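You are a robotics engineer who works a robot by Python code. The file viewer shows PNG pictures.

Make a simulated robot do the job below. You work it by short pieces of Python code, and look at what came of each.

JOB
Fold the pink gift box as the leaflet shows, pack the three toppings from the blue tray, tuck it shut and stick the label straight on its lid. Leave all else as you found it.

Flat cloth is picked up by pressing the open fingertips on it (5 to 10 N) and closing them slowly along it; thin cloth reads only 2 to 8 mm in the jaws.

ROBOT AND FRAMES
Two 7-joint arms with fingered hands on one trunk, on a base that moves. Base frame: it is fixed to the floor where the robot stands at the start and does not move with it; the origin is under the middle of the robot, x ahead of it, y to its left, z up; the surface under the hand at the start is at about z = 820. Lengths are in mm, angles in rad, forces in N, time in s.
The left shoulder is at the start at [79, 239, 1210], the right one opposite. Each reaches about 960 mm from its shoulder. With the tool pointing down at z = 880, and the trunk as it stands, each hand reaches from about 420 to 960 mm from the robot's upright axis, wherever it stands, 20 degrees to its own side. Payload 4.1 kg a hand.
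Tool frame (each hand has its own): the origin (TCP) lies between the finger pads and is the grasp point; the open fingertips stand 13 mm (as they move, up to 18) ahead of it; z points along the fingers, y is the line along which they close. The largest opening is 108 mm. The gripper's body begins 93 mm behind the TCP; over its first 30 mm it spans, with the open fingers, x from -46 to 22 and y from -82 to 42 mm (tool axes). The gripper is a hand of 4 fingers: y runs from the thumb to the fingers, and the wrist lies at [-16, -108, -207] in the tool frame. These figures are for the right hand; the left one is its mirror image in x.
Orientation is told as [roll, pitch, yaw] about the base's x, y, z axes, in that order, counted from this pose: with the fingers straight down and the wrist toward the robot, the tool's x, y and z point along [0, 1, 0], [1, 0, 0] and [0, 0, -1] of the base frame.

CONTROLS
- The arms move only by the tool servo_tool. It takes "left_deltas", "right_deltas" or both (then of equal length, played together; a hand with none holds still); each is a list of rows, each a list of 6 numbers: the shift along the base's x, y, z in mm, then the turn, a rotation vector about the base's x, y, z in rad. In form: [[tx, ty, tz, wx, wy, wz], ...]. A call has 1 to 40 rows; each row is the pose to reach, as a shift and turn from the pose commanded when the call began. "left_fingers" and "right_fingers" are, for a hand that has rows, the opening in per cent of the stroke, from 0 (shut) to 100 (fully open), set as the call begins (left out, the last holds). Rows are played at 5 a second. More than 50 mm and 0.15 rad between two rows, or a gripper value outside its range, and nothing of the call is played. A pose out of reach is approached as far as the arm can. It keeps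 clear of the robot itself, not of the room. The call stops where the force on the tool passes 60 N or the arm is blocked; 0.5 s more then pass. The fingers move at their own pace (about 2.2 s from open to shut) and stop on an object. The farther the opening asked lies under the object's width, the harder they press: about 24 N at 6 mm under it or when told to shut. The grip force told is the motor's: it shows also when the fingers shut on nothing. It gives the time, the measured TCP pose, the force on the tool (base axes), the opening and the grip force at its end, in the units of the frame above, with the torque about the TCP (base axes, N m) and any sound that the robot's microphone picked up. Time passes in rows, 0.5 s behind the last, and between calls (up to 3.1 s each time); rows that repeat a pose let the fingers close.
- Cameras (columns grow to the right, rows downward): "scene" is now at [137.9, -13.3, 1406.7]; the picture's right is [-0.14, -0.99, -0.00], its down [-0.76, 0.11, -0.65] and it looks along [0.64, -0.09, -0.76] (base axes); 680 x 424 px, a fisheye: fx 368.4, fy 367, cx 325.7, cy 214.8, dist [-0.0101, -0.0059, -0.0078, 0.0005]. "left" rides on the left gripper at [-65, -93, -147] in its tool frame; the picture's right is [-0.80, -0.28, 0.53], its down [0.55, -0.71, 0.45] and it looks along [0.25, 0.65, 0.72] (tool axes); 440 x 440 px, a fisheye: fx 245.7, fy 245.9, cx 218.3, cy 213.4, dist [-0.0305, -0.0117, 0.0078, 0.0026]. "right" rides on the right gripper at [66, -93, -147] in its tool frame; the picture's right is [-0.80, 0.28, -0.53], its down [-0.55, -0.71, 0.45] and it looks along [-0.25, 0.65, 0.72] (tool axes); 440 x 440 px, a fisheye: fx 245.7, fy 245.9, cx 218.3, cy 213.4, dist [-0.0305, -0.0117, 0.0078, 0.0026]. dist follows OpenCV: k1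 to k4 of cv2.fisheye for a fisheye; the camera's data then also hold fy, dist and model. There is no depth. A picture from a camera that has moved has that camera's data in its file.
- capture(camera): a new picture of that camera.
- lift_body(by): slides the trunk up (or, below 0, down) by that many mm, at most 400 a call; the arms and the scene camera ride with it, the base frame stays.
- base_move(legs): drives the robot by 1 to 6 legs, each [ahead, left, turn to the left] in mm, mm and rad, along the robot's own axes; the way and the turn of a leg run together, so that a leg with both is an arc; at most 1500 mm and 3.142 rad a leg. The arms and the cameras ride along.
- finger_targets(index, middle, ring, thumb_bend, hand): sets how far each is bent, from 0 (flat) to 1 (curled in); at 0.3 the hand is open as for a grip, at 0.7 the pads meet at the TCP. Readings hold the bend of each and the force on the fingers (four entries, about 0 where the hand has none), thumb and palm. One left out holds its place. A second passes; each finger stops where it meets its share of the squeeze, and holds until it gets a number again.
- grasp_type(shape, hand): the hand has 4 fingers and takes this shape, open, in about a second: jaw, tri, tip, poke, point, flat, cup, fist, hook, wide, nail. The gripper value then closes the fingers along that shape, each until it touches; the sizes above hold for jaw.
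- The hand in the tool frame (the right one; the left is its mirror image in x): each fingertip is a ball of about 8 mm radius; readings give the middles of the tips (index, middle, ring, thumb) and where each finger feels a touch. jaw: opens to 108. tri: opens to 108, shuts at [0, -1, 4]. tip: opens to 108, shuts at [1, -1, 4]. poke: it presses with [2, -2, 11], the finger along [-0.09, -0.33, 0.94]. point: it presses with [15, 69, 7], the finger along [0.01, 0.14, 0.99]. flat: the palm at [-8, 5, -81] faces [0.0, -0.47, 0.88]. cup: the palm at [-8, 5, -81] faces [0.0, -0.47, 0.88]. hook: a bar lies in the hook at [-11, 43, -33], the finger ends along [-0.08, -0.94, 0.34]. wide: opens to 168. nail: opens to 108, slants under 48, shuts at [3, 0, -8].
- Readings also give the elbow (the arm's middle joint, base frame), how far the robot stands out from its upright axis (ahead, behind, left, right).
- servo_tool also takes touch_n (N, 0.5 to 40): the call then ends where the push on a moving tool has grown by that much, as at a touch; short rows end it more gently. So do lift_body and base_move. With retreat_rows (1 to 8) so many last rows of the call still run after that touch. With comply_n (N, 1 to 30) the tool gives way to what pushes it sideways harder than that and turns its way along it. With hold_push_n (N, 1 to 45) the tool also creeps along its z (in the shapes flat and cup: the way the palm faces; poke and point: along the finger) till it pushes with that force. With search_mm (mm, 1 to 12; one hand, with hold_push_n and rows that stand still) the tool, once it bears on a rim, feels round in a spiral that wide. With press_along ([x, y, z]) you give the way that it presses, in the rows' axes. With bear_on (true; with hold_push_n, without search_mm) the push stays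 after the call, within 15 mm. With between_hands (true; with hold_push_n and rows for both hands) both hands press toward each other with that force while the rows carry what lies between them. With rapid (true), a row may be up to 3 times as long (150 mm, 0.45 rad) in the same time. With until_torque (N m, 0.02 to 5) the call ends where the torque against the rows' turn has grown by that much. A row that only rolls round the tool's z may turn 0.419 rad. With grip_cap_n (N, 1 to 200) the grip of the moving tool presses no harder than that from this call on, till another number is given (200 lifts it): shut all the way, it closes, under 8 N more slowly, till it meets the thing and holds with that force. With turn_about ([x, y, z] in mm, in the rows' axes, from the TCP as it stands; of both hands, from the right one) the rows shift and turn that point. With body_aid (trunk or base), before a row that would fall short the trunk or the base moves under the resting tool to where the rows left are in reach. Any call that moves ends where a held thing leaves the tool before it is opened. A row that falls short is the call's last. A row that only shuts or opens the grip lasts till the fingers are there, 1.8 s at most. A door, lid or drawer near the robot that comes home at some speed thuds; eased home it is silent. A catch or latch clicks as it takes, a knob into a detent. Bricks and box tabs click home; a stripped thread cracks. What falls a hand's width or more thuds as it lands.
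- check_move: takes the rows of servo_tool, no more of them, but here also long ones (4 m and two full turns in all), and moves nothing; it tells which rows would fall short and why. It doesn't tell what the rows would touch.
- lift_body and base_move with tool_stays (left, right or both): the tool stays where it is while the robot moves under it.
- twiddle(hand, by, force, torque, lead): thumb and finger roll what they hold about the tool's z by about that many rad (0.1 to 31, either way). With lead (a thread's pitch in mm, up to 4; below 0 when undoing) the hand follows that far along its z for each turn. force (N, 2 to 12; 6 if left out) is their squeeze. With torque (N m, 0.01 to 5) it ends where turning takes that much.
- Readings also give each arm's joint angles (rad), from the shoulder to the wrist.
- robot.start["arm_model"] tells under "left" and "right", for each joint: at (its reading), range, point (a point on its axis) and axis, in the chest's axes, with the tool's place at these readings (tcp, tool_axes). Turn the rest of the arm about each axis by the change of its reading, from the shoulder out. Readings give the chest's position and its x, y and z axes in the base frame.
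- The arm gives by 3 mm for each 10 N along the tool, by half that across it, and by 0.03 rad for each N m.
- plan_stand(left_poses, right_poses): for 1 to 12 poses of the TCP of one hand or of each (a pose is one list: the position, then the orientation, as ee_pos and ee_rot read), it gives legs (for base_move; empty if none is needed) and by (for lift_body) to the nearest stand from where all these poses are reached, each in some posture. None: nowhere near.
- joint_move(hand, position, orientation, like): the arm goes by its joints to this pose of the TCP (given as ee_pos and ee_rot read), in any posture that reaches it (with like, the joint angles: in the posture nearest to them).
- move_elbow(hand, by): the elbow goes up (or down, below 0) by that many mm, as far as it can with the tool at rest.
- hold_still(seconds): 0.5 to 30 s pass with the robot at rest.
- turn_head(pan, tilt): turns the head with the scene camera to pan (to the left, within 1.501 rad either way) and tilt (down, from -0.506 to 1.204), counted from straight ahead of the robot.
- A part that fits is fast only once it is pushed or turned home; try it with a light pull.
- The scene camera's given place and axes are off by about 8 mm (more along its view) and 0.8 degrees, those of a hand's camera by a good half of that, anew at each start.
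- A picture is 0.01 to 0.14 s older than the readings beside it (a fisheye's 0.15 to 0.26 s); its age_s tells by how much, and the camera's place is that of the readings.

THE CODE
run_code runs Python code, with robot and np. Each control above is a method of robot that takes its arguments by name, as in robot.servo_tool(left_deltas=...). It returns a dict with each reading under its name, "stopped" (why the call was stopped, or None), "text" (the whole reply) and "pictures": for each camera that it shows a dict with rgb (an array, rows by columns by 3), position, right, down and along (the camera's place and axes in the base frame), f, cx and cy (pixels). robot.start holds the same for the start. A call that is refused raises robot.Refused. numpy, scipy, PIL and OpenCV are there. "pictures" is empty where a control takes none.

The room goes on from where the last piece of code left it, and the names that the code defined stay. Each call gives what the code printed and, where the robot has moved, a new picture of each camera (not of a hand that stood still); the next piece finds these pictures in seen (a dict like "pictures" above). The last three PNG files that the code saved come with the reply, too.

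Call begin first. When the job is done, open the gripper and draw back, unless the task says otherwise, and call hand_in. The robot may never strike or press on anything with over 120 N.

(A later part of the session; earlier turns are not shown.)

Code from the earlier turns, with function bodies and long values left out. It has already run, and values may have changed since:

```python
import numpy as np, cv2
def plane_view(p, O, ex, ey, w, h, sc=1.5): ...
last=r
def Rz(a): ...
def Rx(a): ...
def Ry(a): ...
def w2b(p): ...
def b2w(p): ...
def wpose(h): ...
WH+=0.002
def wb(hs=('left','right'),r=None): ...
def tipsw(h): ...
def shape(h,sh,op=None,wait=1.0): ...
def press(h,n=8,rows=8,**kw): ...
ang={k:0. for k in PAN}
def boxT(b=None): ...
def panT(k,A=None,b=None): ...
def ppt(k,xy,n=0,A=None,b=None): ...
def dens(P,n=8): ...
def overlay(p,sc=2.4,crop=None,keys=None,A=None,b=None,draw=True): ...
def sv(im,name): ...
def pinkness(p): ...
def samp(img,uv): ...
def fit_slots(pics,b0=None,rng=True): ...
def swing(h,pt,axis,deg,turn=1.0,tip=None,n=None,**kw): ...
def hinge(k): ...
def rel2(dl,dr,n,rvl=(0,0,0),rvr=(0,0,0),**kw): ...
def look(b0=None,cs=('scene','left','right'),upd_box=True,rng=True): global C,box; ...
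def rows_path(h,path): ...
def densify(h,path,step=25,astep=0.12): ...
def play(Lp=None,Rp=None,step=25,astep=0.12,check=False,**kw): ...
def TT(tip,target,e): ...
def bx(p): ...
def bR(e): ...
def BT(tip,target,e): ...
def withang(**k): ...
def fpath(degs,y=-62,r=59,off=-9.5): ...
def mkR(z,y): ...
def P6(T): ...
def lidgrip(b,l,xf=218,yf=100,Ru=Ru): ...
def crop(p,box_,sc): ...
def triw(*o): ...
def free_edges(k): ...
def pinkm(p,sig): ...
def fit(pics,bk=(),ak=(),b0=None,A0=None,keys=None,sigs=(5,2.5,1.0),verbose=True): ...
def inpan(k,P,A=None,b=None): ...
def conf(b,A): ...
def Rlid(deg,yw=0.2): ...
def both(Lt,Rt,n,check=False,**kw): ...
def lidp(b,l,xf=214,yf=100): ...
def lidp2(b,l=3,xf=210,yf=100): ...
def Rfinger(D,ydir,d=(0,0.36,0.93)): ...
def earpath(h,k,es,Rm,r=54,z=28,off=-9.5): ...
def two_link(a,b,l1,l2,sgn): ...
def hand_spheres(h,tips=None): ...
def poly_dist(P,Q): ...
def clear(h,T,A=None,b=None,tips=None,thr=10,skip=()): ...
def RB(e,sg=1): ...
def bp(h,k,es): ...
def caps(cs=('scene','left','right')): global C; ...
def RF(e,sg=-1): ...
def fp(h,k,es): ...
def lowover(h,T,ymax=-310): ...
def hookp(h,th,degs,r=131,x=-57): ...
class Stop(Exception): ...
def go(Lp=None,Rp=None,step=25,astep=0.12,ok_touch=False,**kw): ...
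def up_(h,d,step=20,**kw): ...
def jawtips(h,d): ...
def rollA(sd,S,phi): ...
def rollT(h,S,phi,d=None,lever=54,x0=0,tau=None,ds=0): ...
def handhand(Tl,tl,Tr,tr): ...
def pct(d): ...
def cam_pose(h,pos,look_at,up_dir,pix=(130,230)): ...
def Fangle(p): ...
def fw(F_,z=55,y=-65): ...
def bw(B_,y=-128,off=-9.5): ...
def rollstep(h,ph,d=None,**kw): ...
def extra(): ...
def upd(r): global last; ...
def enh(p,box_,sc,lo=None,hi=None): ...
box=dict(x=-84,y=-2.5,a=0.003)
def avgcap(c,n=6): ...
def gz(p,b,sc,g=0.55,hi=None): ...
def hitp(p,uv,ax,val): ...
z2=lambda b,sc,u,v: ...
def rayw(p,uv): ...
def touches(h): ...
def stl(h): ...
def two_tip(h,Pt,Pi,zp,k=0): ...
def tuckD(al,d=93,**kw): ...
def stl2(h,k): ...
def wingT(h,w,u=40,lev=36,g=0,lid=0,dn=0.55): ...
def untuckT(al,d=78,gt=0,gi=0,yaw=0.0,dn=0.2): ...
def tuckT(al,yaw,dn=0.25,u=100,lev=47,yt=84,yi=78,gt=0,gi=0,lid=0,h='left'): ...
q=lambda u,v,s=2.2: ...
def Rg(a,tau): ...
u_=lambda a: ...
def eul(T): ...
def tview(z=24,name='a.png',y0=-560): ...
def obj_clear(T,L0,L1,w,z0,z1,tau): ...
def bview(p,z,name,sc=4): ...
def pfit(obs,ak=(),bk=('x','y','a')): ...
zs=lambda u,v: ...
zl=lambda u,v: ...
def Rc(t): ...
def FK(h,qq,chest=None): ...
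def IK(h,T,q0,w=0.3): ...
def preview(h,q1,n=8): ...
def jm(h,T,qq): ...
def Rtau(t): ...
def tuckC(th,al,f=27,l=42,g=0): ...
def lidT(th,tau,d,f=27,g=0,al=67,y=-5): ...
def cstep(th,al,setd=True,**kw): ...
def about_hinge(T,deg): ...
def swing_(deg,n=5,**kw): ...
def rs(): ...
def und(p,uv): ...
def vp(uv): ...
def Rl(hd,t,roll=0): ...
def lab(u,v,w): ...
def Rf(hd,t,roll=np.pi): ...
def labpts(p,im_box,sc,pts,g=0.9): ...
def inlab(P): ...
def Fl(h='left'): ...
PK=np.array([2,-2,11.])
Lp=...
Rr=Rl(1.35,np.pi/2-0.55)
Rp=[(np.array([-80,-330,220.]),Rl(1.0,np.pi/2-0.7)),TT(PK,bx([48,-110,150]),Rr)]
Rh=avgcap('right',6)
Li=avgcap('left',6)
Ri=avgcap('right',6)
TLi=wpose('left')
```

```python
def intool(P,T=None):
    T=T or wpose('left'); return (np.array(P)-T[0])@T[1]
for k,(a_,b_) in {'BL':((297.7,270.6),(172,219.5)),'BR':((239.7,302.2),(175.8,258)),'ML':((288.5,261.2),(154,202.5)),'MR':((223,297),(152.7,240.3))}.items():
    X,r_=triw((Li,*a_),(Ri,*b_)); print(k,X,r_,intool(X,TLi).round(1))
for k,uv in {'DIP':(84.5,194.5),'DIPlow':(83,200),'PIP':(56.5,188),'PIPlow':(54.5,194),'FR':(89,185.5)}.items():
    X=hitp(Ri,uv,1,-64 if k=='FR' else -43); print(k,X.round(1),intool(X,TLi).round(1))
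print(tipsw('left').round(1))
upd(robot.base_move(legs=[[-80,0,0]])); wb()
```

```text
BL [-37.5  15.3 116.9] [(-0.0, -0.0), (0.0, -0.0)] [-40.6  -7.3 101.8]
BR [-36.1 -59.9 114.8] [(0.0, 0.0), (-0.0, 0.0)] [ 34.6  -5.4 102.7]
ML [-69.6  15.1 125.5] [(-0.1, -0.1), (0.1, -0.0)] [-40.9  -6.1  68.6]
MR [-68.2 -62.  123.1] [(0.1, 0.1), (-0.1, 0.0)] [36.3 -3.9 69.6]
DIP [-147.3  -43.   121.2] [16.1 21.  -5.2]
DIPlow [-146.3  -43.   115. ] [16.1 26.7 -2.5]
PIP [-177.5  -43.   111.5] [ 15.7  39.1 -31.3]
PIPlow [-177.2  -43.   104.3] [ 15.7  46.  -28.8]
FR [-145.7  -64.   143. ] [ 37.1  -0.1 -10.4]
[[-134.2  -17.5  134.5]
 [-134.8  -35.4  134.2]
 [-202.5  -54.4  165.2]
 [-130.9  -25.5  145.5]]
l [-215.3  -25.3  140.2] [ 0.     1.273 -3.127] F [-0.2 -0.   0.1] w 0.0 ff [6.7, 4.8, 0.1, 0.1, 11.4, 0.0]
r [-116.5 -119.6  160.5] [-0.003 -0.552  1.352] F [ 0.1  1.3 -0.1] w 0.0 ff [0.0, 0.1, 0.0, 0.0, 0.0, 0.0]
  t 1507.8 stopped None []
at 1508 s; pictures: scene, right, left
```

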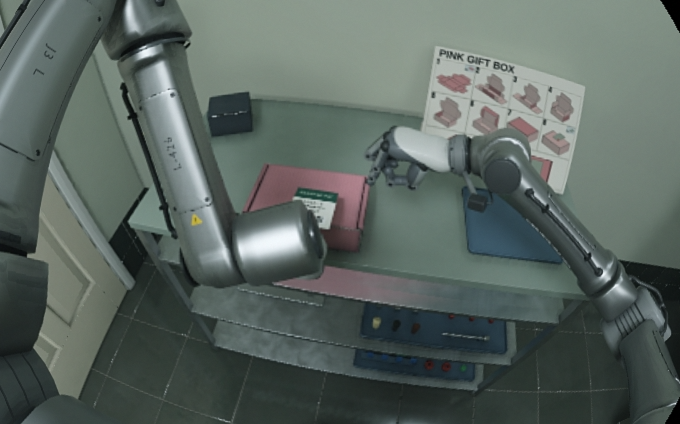

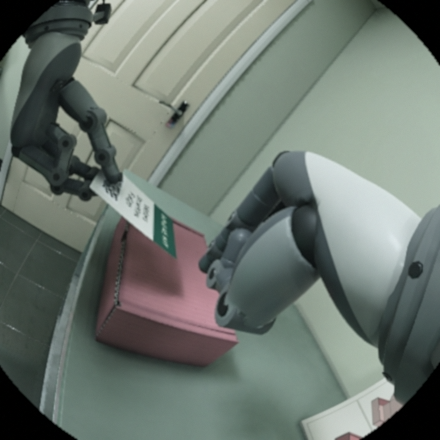

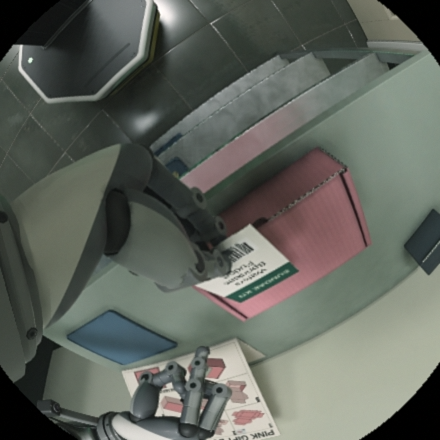

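```python
upd(robot.hold_still(seconds=0.7))
Lj=avgcap('left',6); Rj=avgcap('right',6)
def bv(p,z,sc=3.6,x0=-100,x1=100,y0=-135,y1=135,g=0.8,lab_=True):
    im=plane_view(p,w2b(bx([x1,y1,z])),Rz(WH+box['a'])@[0,-1,0],Rz(WH+box['a'])@[-1,0,0],y1-y0,x1-x0,sc).astype(float)
    im=(np.clip(im/np.percentile(im,99.5),0,1)**g*255).astype(np.uint8).copy()
    f=lambda x,y:(int(round((y1-y)*sc)),int(round((x1-x)*sc)))
    for x,y in [(76,118.5),(76,-118.5),(-76,118.5),(-76,-118.5),(76,0),(-76,0),(76,104.5),(76,-104.5),(-76,104.5),(-76,-104.5)]: cv2.drawMarker(im,f(x,y),(255,255,0),cv2.MARKER_CROSS,11,1)
    if lab_:
        for x,y in [(59,17),(59,-59),(-57,17),(-57,-59)]: cv2.drawMarker(im,f(x,y),(0,255,255),cv2.MARKER_CROSS,11,1)
    return im
sv(bv(Lj,74),'a.png'); sv(bv(Rj,74),'b.png'); sv(bv(Rh,74),'c.png')
```

```text
at 1508 s; pictures: scene, a.png, b.png, c.png
```

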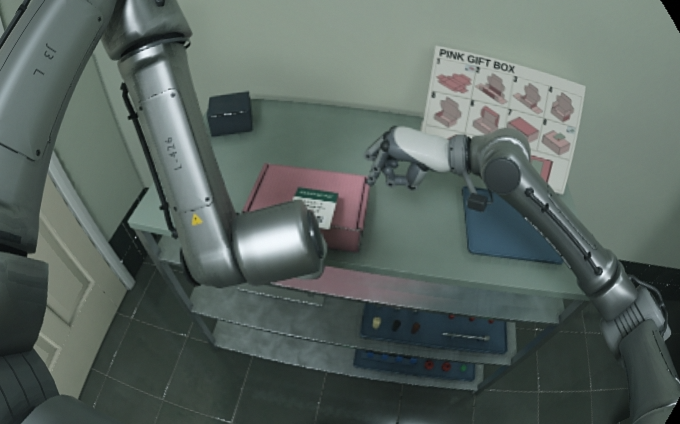

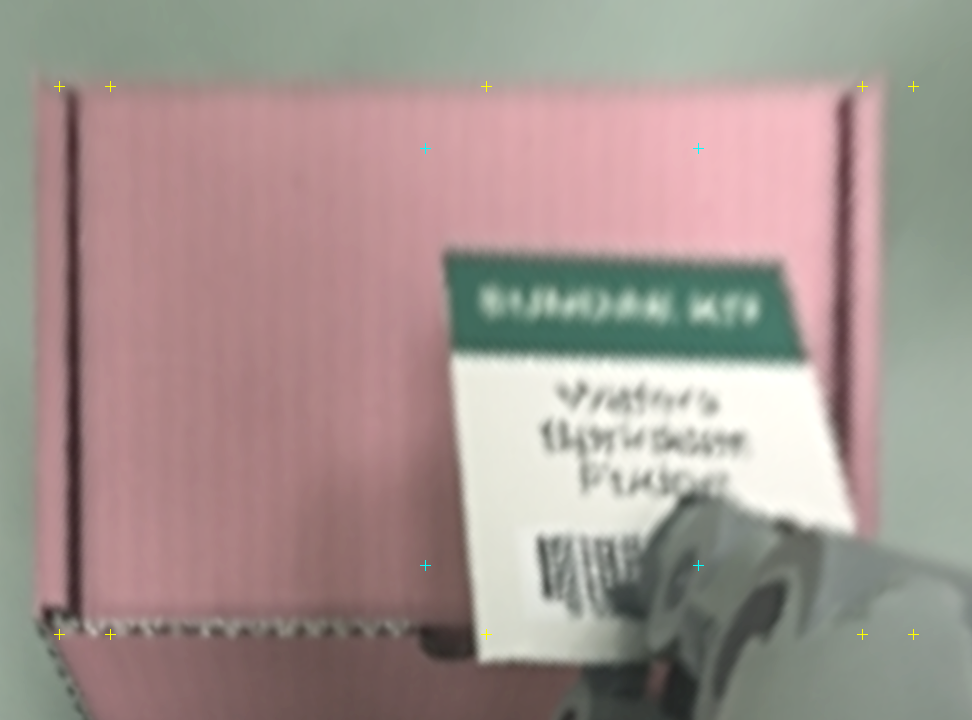

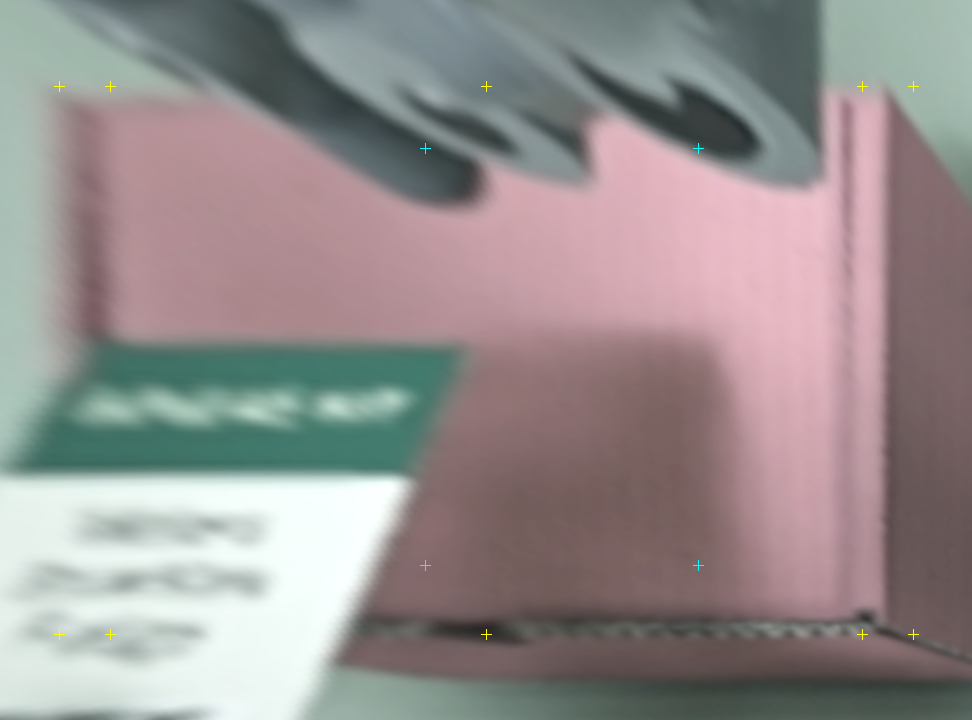

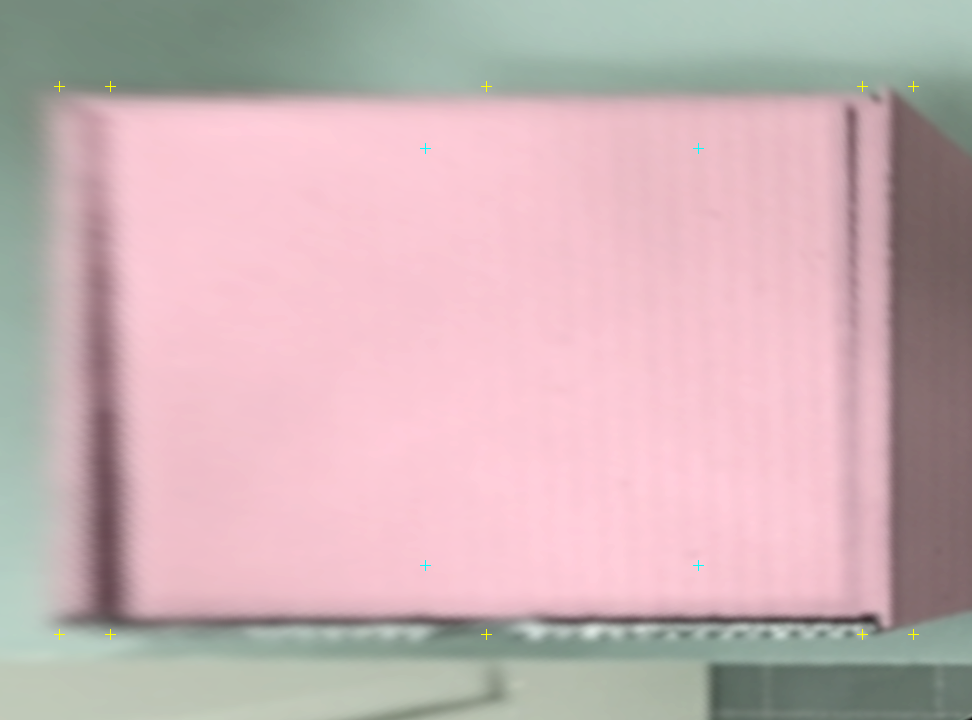

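```python
box.update(x=-89.0,y=4.0,a=0.012)
# label frame in tool: origin = middle of far edge, ex = along label (to far end), ey = left, ez = up
ex=np.array([-0.016,-0.05,1.]);ex/=np.linalg.norm(ex); ey=-np.array([1,0.025,0.014]);ey-=ex*(ey@ex);ey/=np.linalg.norm(ey)
LT=(np.array([-3,-6.3,102.2]),np.stack([ex,ey,np.cross(ex,ey)],1))
def Tlab(far,pitch,yaw=0,roll=0):
    Rw=Rz(box['a']+yaw)@Ry(pitch)@Rx(roll); Rm=Rw@LT[1].T
    return (bx(far)-Rm@LT[0],Rm)
def inbox(P): return (np.array(P)-[box['x'],box['y'],0])@Rz(box['a'])
T1=Tlab([58,-21,83],0.42); print(inbox(T1[0]),T1[1].round(2))
for nm,pt in {'DIP':[10,21,-5],'PIP':[10,39,-31]}.items(): print(nm,inbox(T1[0]+T1[1]@pt).round(1))
Lp=[Tlab([20,-21,112],0.35),Tlab([58,-21,100],0.42),T1]
Rp=[TT(PK,bx([50,-125,140]),Rr)]
print(play(Lp+[Tlab([58,-21,72],0.42),Tlab([-10,-21,72],0.42)],Rp+[TT(PK,bx([50,-21,120]),Rr),TT(PK,bx([50,-21,72]),Rr)],check=True))
go(None,Rp,step=20)
go(Lp,None,step=10,astep=0.05,touch_n=3); wb()
print(last['left_joint angles'],b2w(last['left_elbow']).round(0))
upd(robot.hold_still(seconds=0.7))
Lk=avgcap('left',6); Rk=avgcap('right',6); TLk=wpose('left')
sv(gz(Lk,(180,150,360,330),5,g=0.8),'a.png'); sv(gz(Rk,(10,130,210,350),4.5,g=0.7),'b.png')
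```

```text
[-35.99056163 -22.39372171 123.71070946] [[ 0.01 -0.45  0.89]
 [-1.   -0.03 -0.01]
 [ 0.03 -0.89 -0.45]]
DIP [-50.  -32.8 107.6]
PIP [-81.3 -32.8 103.3]
every row is in reach
l [-125.   -17.3  125.5] [ 0.069  1.103 -3.073] F [ 0.9 -0.5 -0.1] w 0.0 ff [6.4, 5.0, 0.0, 0.0, 11.3, 0.1]
r [ -37.6 -122.6  150. ] [-0.003 -0.552  1.354] F [ 0.4 -0.1 -0.2] w 0.0 ff [0.0, 0.0, 0.0, 0.0, 0.0, 0.1]
  t 1515.6 stopped None ["left joints allow a turn about the tool's z of: [2.269, -2.967]"]
[1.833, 0.836, -2.196, 2.264, 0.777, -0.902, -0.986] [-310.  227.  537.]
at 1516 s; pictures: scene, right, left, a.png, b.png
```

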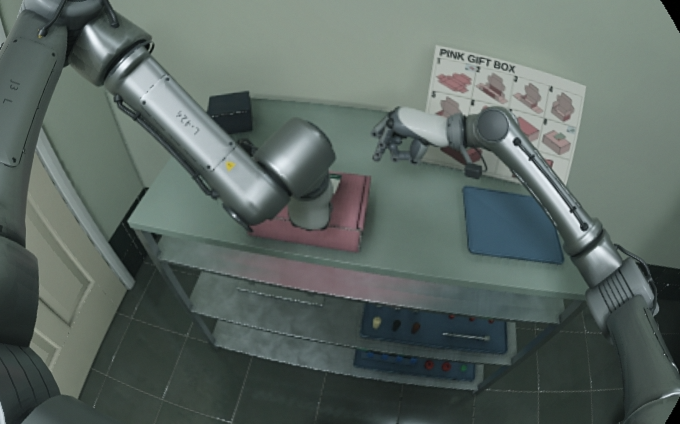

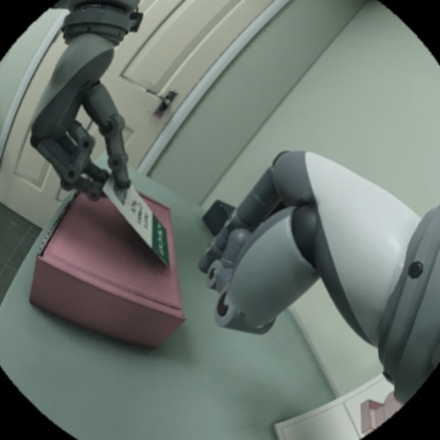

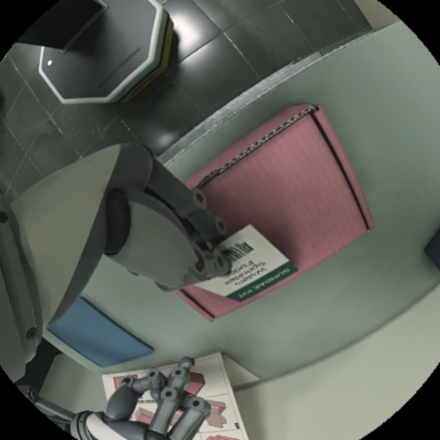

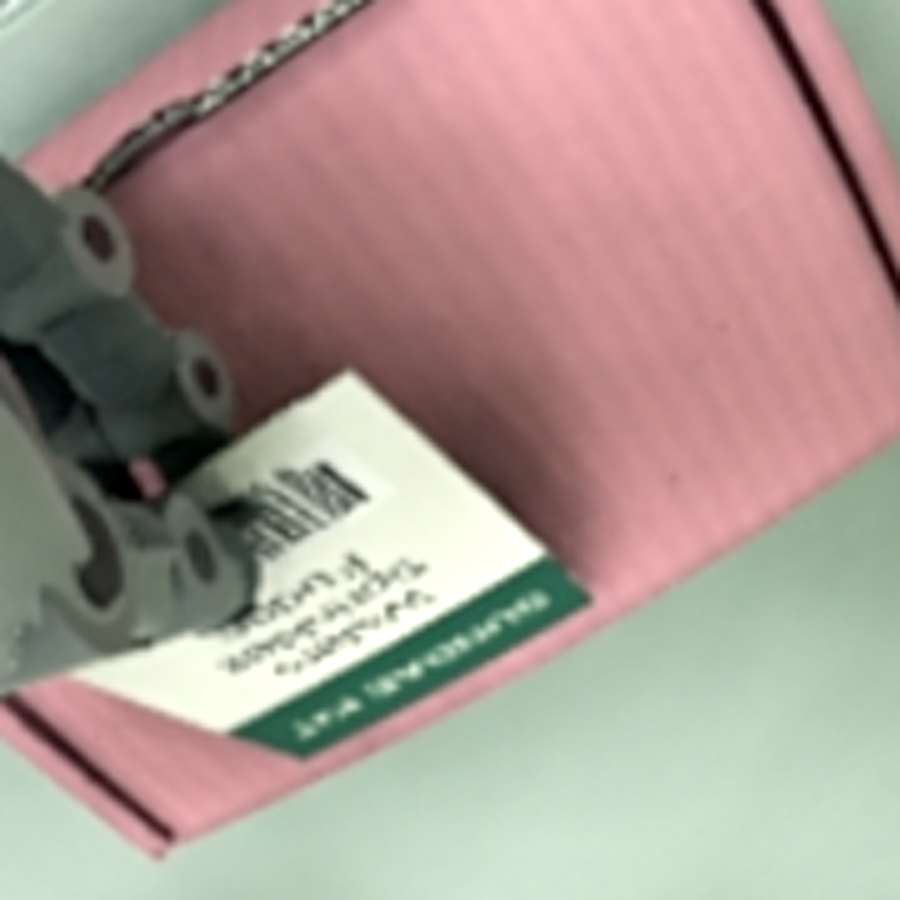

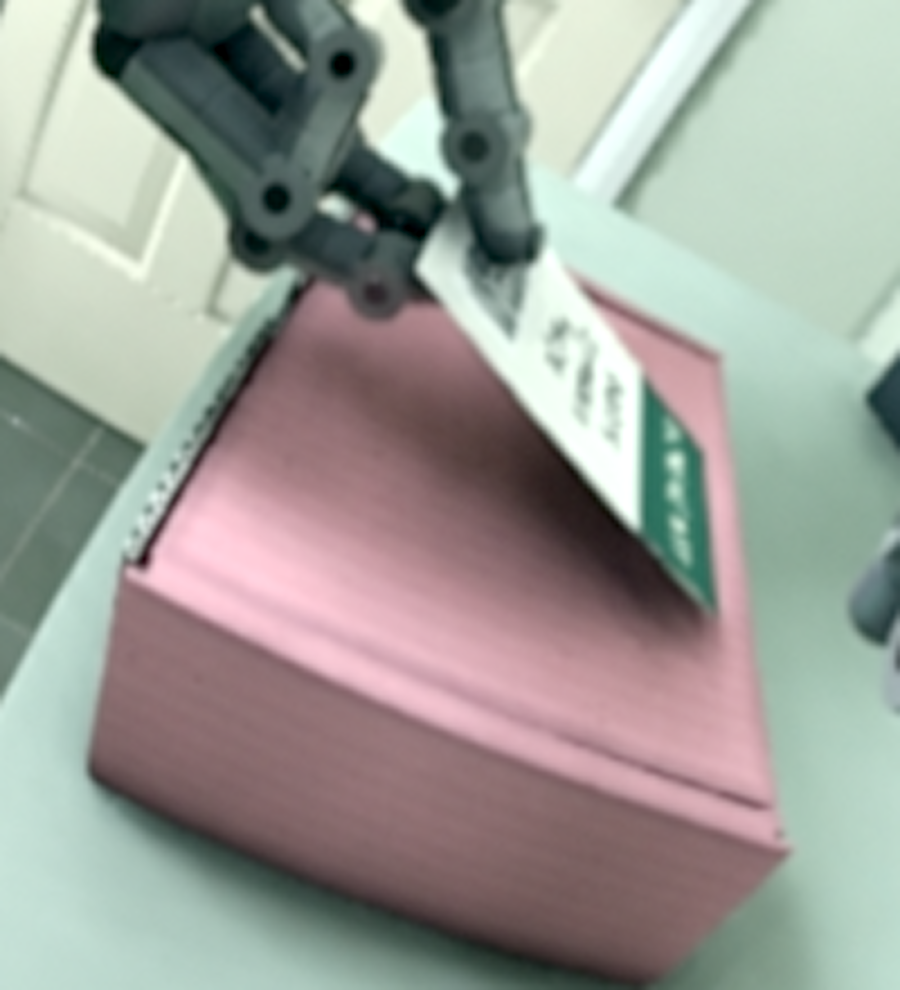

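```python
uL=lambda x,y:(180+x/5-0.5,150+y/5-0.5); uR=lambda x,y:(10+x/4.5-0.5,130+y/4.5-0.5)
O={'BL':(uL(595,602),uR(703,455)),'BR':(uL(302,760),uR(716,615)),'ML':(uL(546,551),uR(642,372)),'MR':(uL(226,734),uR(638,535)),'boxBR':(uL(160,861),uR(792,850)),'boxBL':((373.3,227.5),uR(723,355)),'slotBR':(uL(172,840),uR(770,806))}
for k,(a_,b_) in O.items():
    X,r_=triw((Lk,*a_),(Rk,*b_)); print(k,inbox(X).round(1),r_,intool(X,TLk).round(1))
sv(bv(Lk,83),'a.png'); sv(bv(Lk,74),'b.png'); sv(bv(Rk,74),'c.png')
```

```text
BL [58.8 18.  82.8] [(-0.9, -1.3), (1.2, -0.3)] [-40.4  -5.7 103.6]
BR [ 57.8 -57.4  83.7] [(-0.6, -0.8), (1.0, -0.2)] [ 35.   -4.  103.5]
ML [28.2 18.6 96.9] [(-0.6, -0.8), (0.7, -0.1)] [-40.4  -4.5  69.9]
MR [ 29.2 -58.1  96.2] [(-0.8, -1.1), (1.3, -0.2)] [36.1 -2.3 72.4]
boxBR [  79.  -116.    72.8] [(-0.4, -0.7), (1.1, -0.3)] [ 93.1  -2.3 128.3]
boxBL [ 76.7 115.2  74. ] [(-0.8, -1.1), (0.8, -0.2)] [-137.9   -8.4  121.9]
slotBR [  72.7 -106.6   74.6] [(-0.2, -0.3), (0.5, -0.1)] [ 83.8  -1.3 121.8]
at 1516 s; pictures: a.png, b.png, c.png
```

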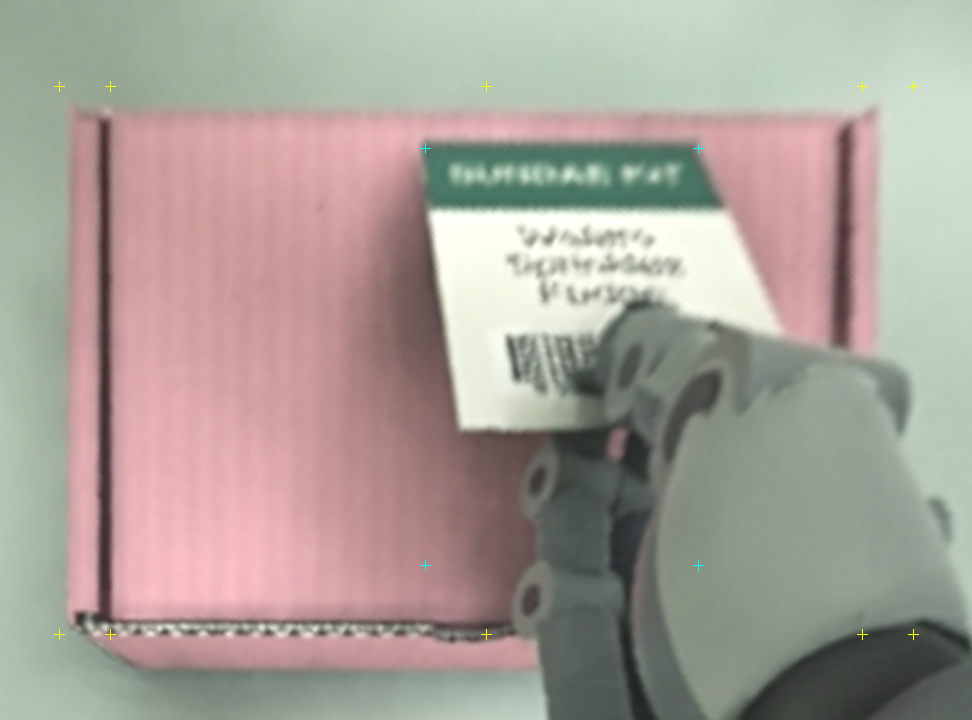

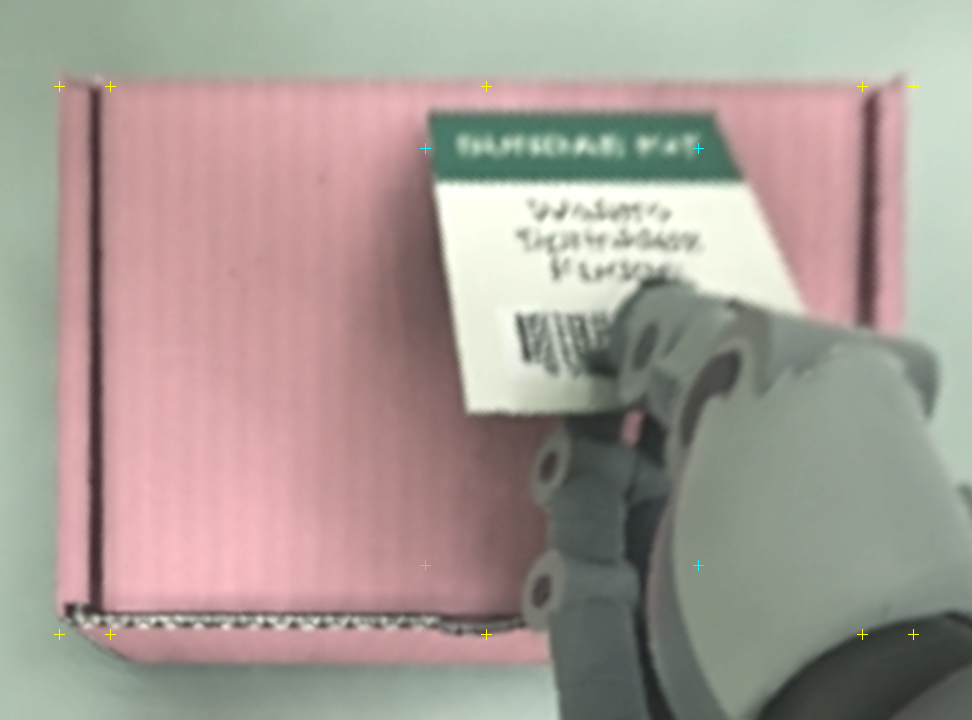

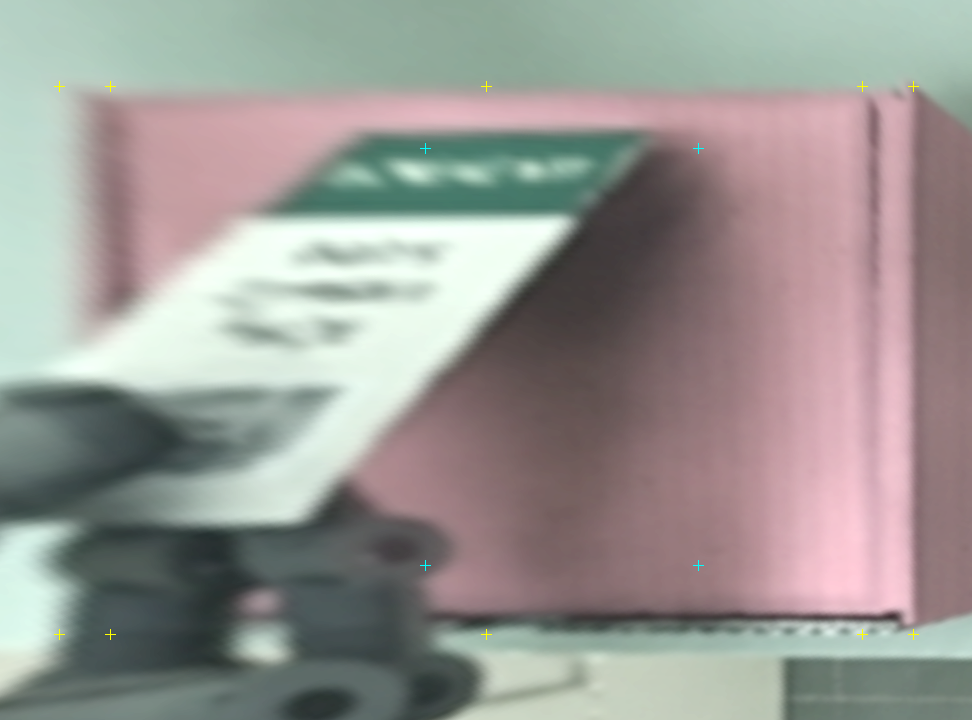

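```python
def green(p):
    im=p.get('rgbf',p['rgb'].astype(float)); r,g,b=im[...,0],im[...,1],im[...,2]
    w=np.clip((g-r)/(g+r+1)-0.12,0,None); m=np.zeros_like(w); m[250:315,215:310]=1; w=w*m
    yy,xx=np.mgrid[:440,:440]; return round(float((w*xx).sum()/w.sum()),2),round(float((w*yy).sum()/w.sum()),2)
def Fb(h='left'): return (Rz(-WH-box['a'])@np.array(last[h+'_contact_force'])).round(1)
def faredge(): p,Rm=wpose('left'); return inbox(p+Rm@LT[0]).round(1)
LT=(np.array([-2.7,-4.9,103.5]),LT[1])
print(green(Lk),faredge())
for z in (78,75,73.5,72,70.5):
    play([Tlab([58,-20.6,z],0.42)],None,step=2,touch_n=2); st=last['stopped']; upd(robot.hold_still(seconds=0.6))
    Lm=avgcap('left',3); g_=green(Lm); print(z,faredge(),g_,Fb(),last['left_finger forces'],extra(),st)
    if st or g_[1]-green(Lk)[1]>0.6: break
Rm_=avgcap('right',5)
sv(gz(Lm,(180,150,360,330),5,g=0.8),'a.png'); sv(gz(Rm_,(10,130,210,350),4.5,g=0.7),'b.png')
```

```text
(263.84, 281.05) [ 58.3 -19.7  83.3]
78 [ 58.4 -20.9  76.6] (264.41, 280.85) [ 0.2 -0.7  0.4] [6.1, 5.1, 0.0, 0.1, 11.3, 0.0] [] None
75 [ 57.  -21.2  74.9] (263.32, 281.25) [-0.1 -1.1  0.3] [6.0, 4.9, 0.0, 0.0, 10.9, 0.0] [] None
73.5 [ 58.3 -21.   73.3] (262.3, 283.11) [-0.4 -0.2 -0.8] [6.7, 5.3, 0.1, 0.0, 12.2, 0.0] [] None
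at 1521 s; pictures: scene, left, a.png, b.png
```

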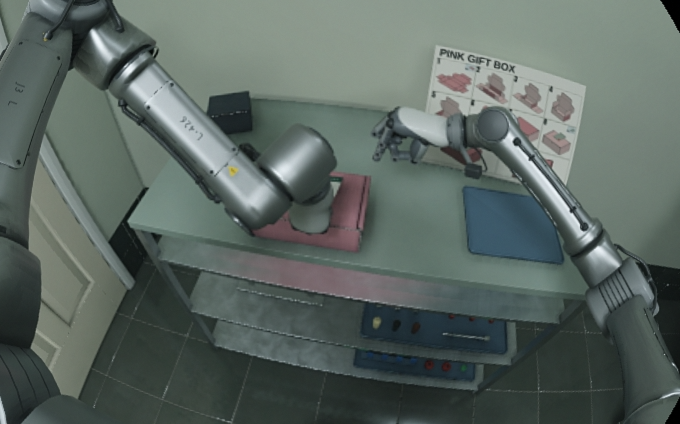

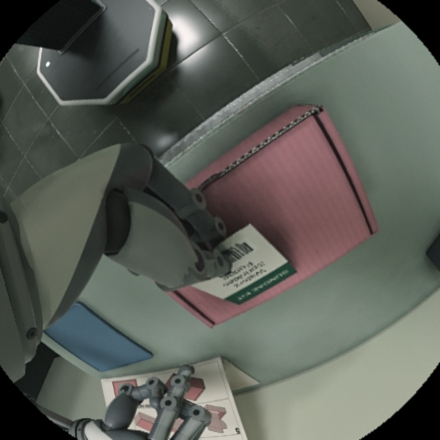

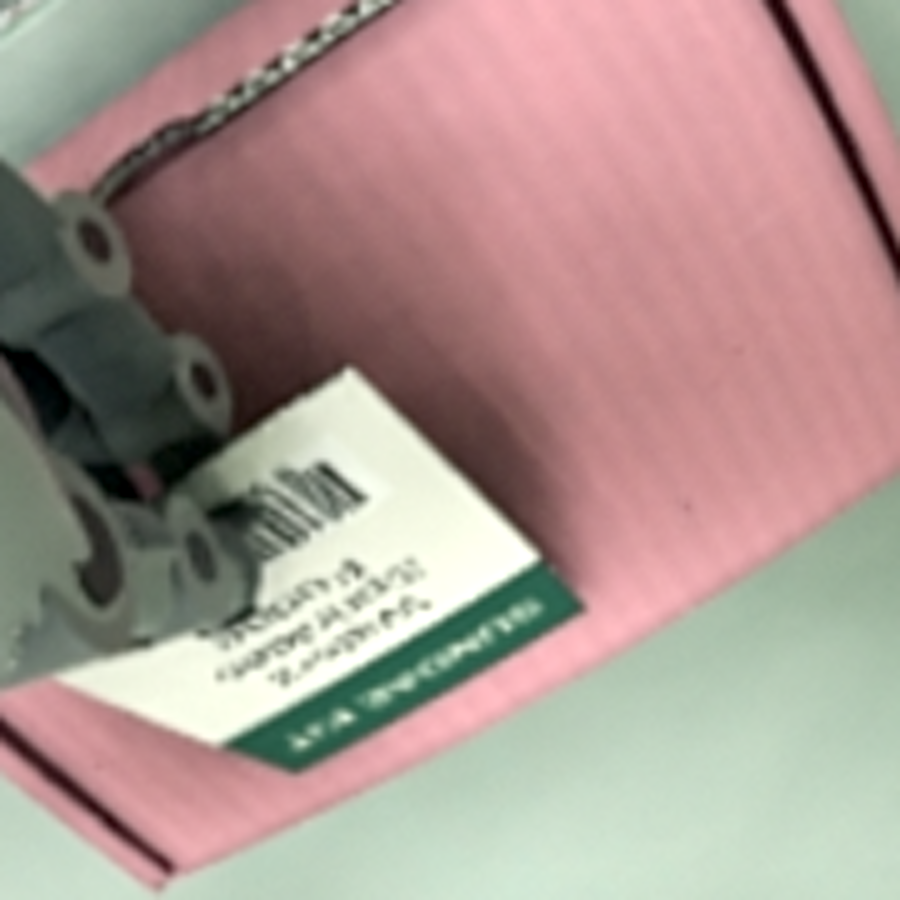

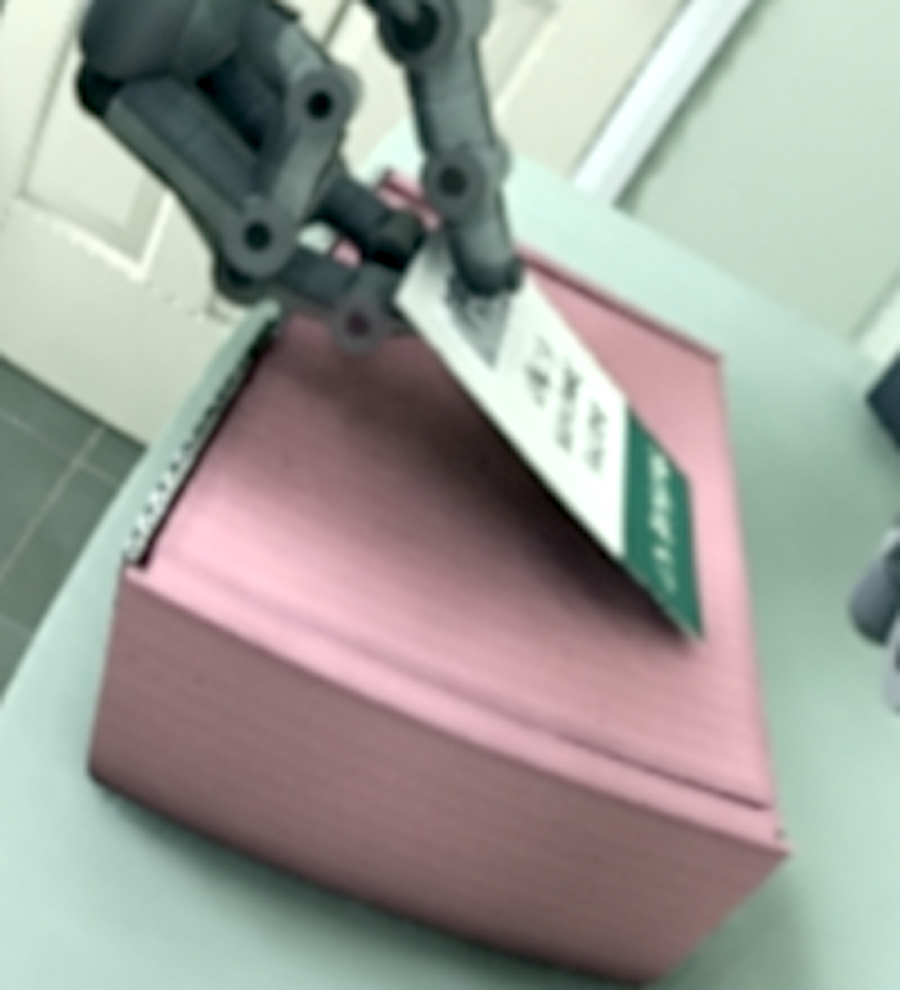

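```python
Lm=avgcap('left',6)
sv(bv(Lm,74.5),'a.png'); sv(bv(Rm_,74.5),'b.png')
O={'BL':(uL(585,607),uR(690,481)),'BR':(uL(295,773),uR(703,644)),'ML':(uL(540,557),uR(628,402)),'MR':(uL(217,747),uR(622,566))}
for k,(a_,b_) in O.items():
    X,r_=triw((Lm,*a_),(Rm_,*b_)); print(k,inbox(X).round(1),r_,intool(X).round(1))
```

```text
BL [58.7 15.9 72.7] [(-0.3, -0.4), (0.3, -0.1)] [-39.6  -5.2 103.6]
BR [ 58.1 -60.2  75.1] [(-0.2, -0.3), (0.4, -0.1)] [ 36.5  -5.7 103.1]
ML [28.7 17.2 86.3] [(-0.1, -0.2), (0.2, -0.0)] [-40.4  -3.7  70.7]
MR [ 28.8 -60.9  87.7] [(-0.4, -0.6), (0.7, -0.1)] [37.7 -3.6 71.2]
at 1521 s; pictures: a.png, b.png
```

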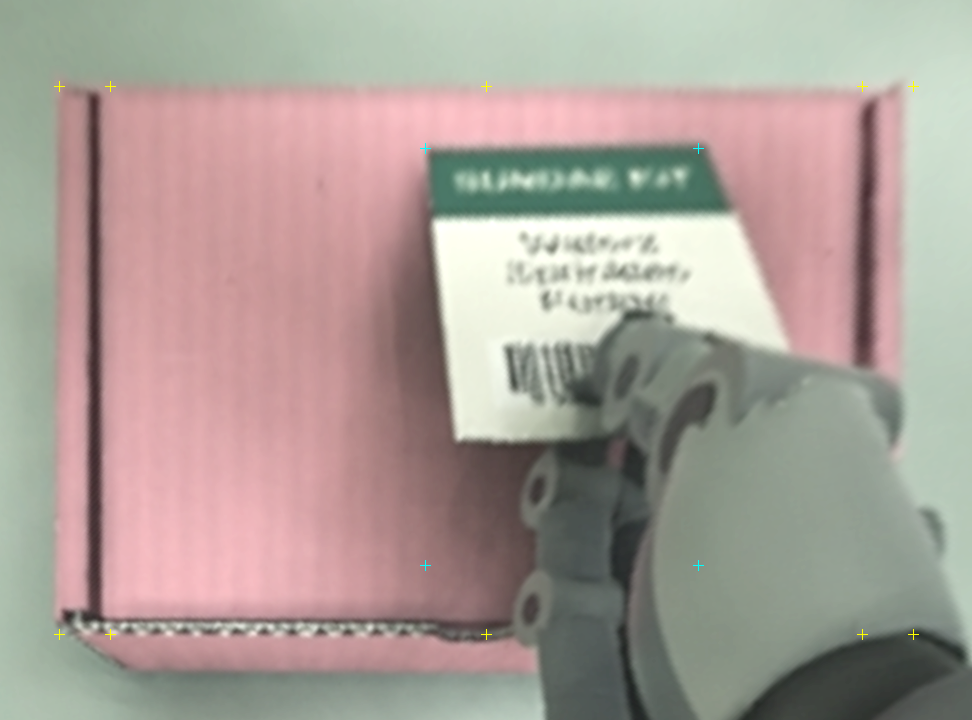

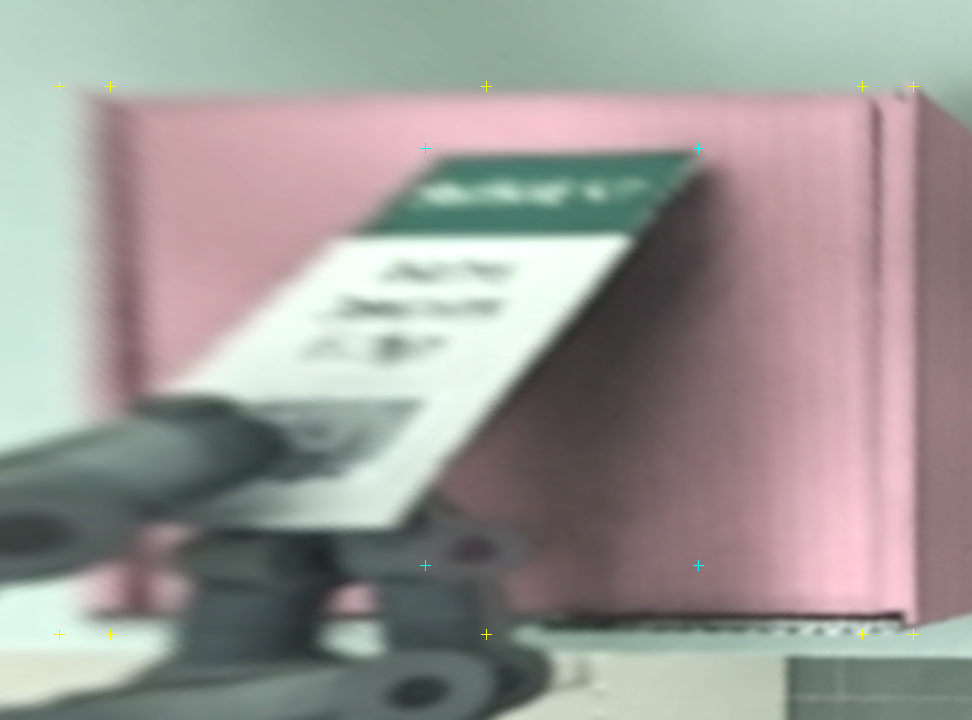

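```python
BC=np.array([3.2,0.1,2.9])
def ball(): return inbox(tipsw('right')[0]).round(1)
go(None,[TT(BC,bx([52,-70,135]),Rr),TT(BC,bx([50.5,-22,115]),Rr),TT(BC,bx([50.5,-22,96]),Rr)],step=12,touch_n=3); print(ball())
play(None,[TT(BC,bx([50.5,-22,83]),Rr)],step=1,touch_n=1.5); print(ball(),last['stopped'],Fb('right'),last['right_finger forces'])
press('right',4,rows=6,press_along=[0,0,-1]); print(ball(),last['stopped'],Fb('right'),last['right_finger forces'],Fb(),last['left_finger forces'],extra())
Ln=avgcap('left',5); Rn=avgcap('right',5)
sv(bv(Ln,74.5),'a.png'); sv(gz(Rn,(60,120,260,340),4.5,g=0.7),'b.png')
```

```text
[ 50.9 -23.6  97. ]
  >> stopped in row 15 (right hand) the force on the tool changed by as much as was asked; the commanded pose now lies on the row's line, as far along as the tool got
[ 51.9 -18.3  83.9] stopped in row 15 (right hand): the force on the tool changed by as much as was asked; the commanded pose now lies on the row's line, as far along as the tool got [-0.7 -0.3  0.6] [0.6, 0.0, 0.1, 0.0, 0.0, 0.0]
[ 51.1 -20.9  82.6] None [2.3 0.3 4.3] [4.6, 0.0, 0.0, 0.0, 0.0, 0.0] [-0.9 -0.4  0.1] [5.6, 5.8, 0.0, 0.1, 11.1, 0.0] []
at 1533 s; pictures: scene, right, a.png, b.png
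```

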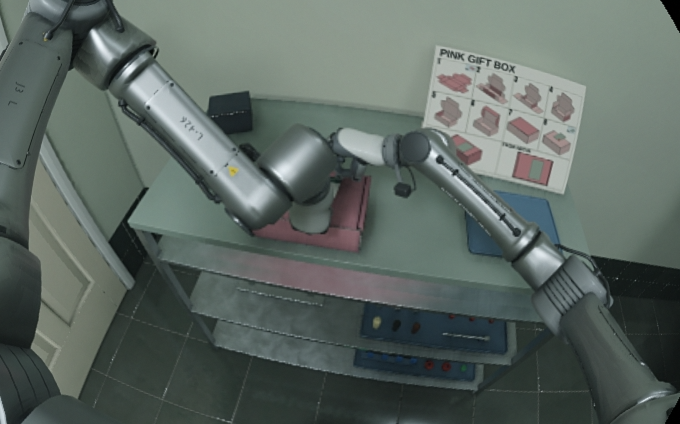

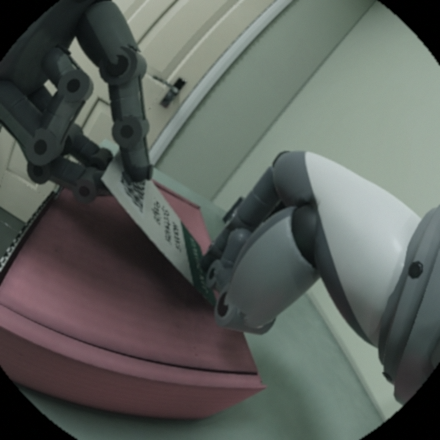

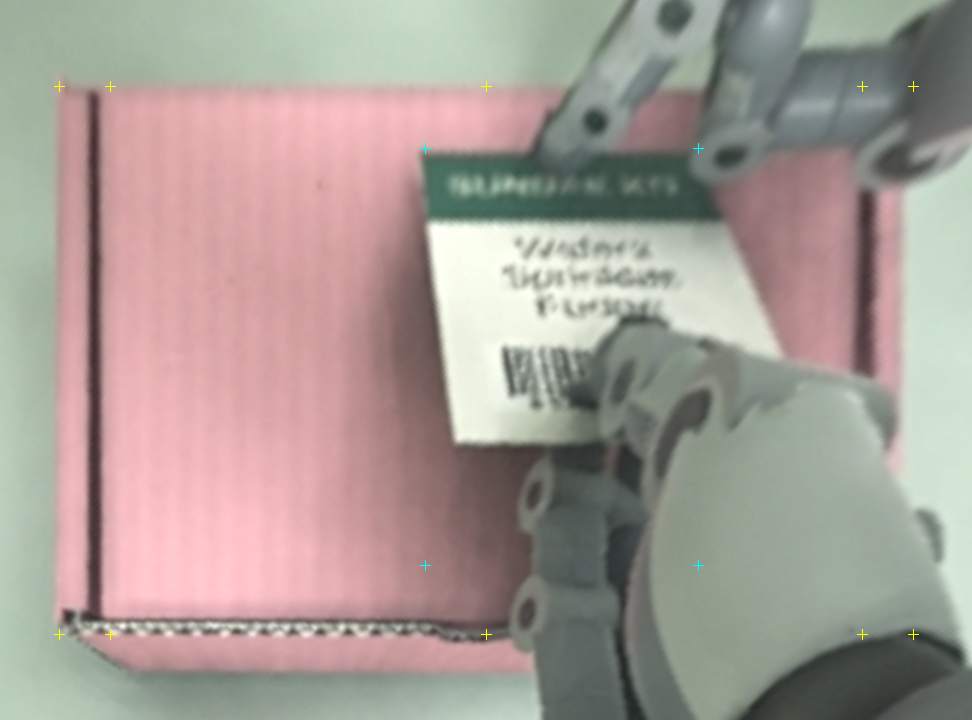

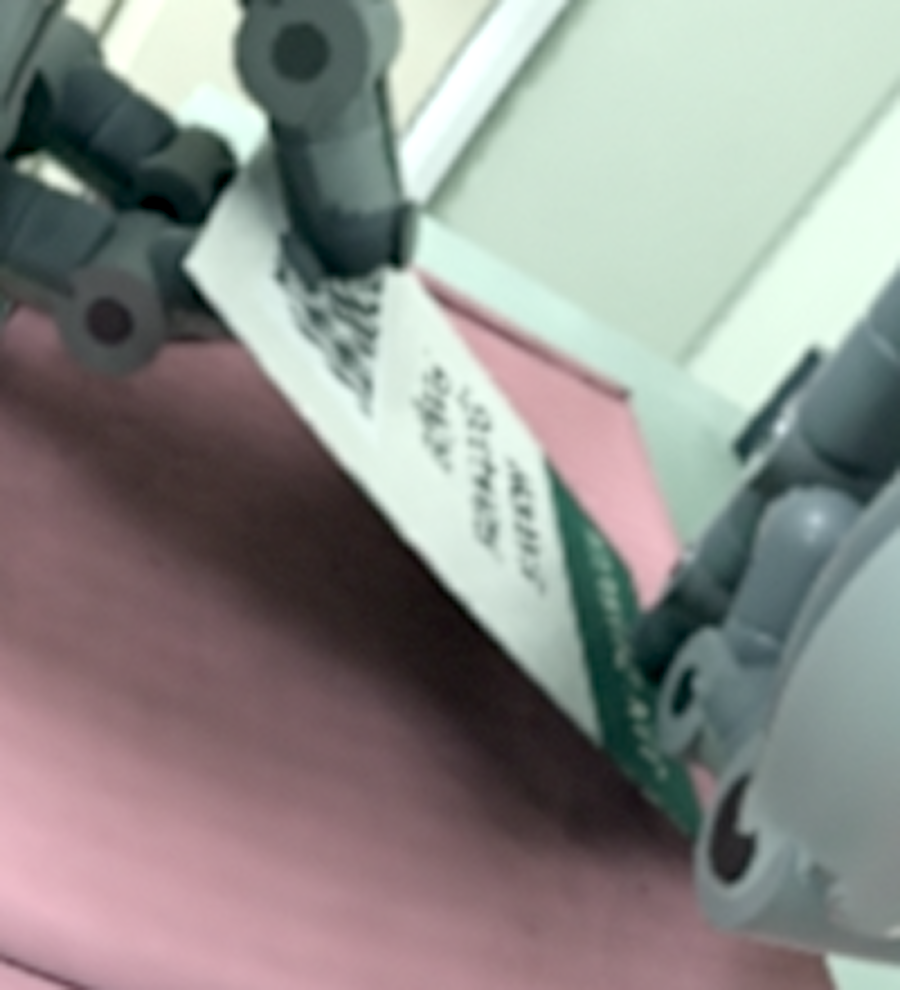

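```python
print(last['left_bend'])
b=last['left_bend']
upd(robot.finger_targets(index=b[0]-0.005,middle=b[1]-0.005,thumb_bend=0.6,hand='left')); 
print(last['left_bend'],last['left_finger forces'],inbox(tipsw('left')).round(1).tolist(),Fb(),Fb('right'),ball(),extra())
upd(robot.hold_still(seconds=0.6))
Lo=avgcap('left',5); Ro=avgcap('right',5)
sv(bv(Lo,74.5),'a.png'); sv(gz(Ro,(60,120,260,340),4.5,g=0.7),'b.png')
```

```text
[0.71, 0.71, 1.0, 0.7]
[0.7, 0.69, 1.0, 0.61] [0.1, 0.3, 0.1, 0.1, 0.0, 0.1] [[-36.0, -13.7, 106.9], [-37.0, -31.3, 106.0], [-97.6, -47.3, 152.9], [-25.0, -22.7, 133.2]] [-0.6  0.5 -0.1] [0.5 0.7 5.3] [ 51.7 -19.3  81.7] []
at 1535 s; pictures: scene, left, a.png, b.png
```

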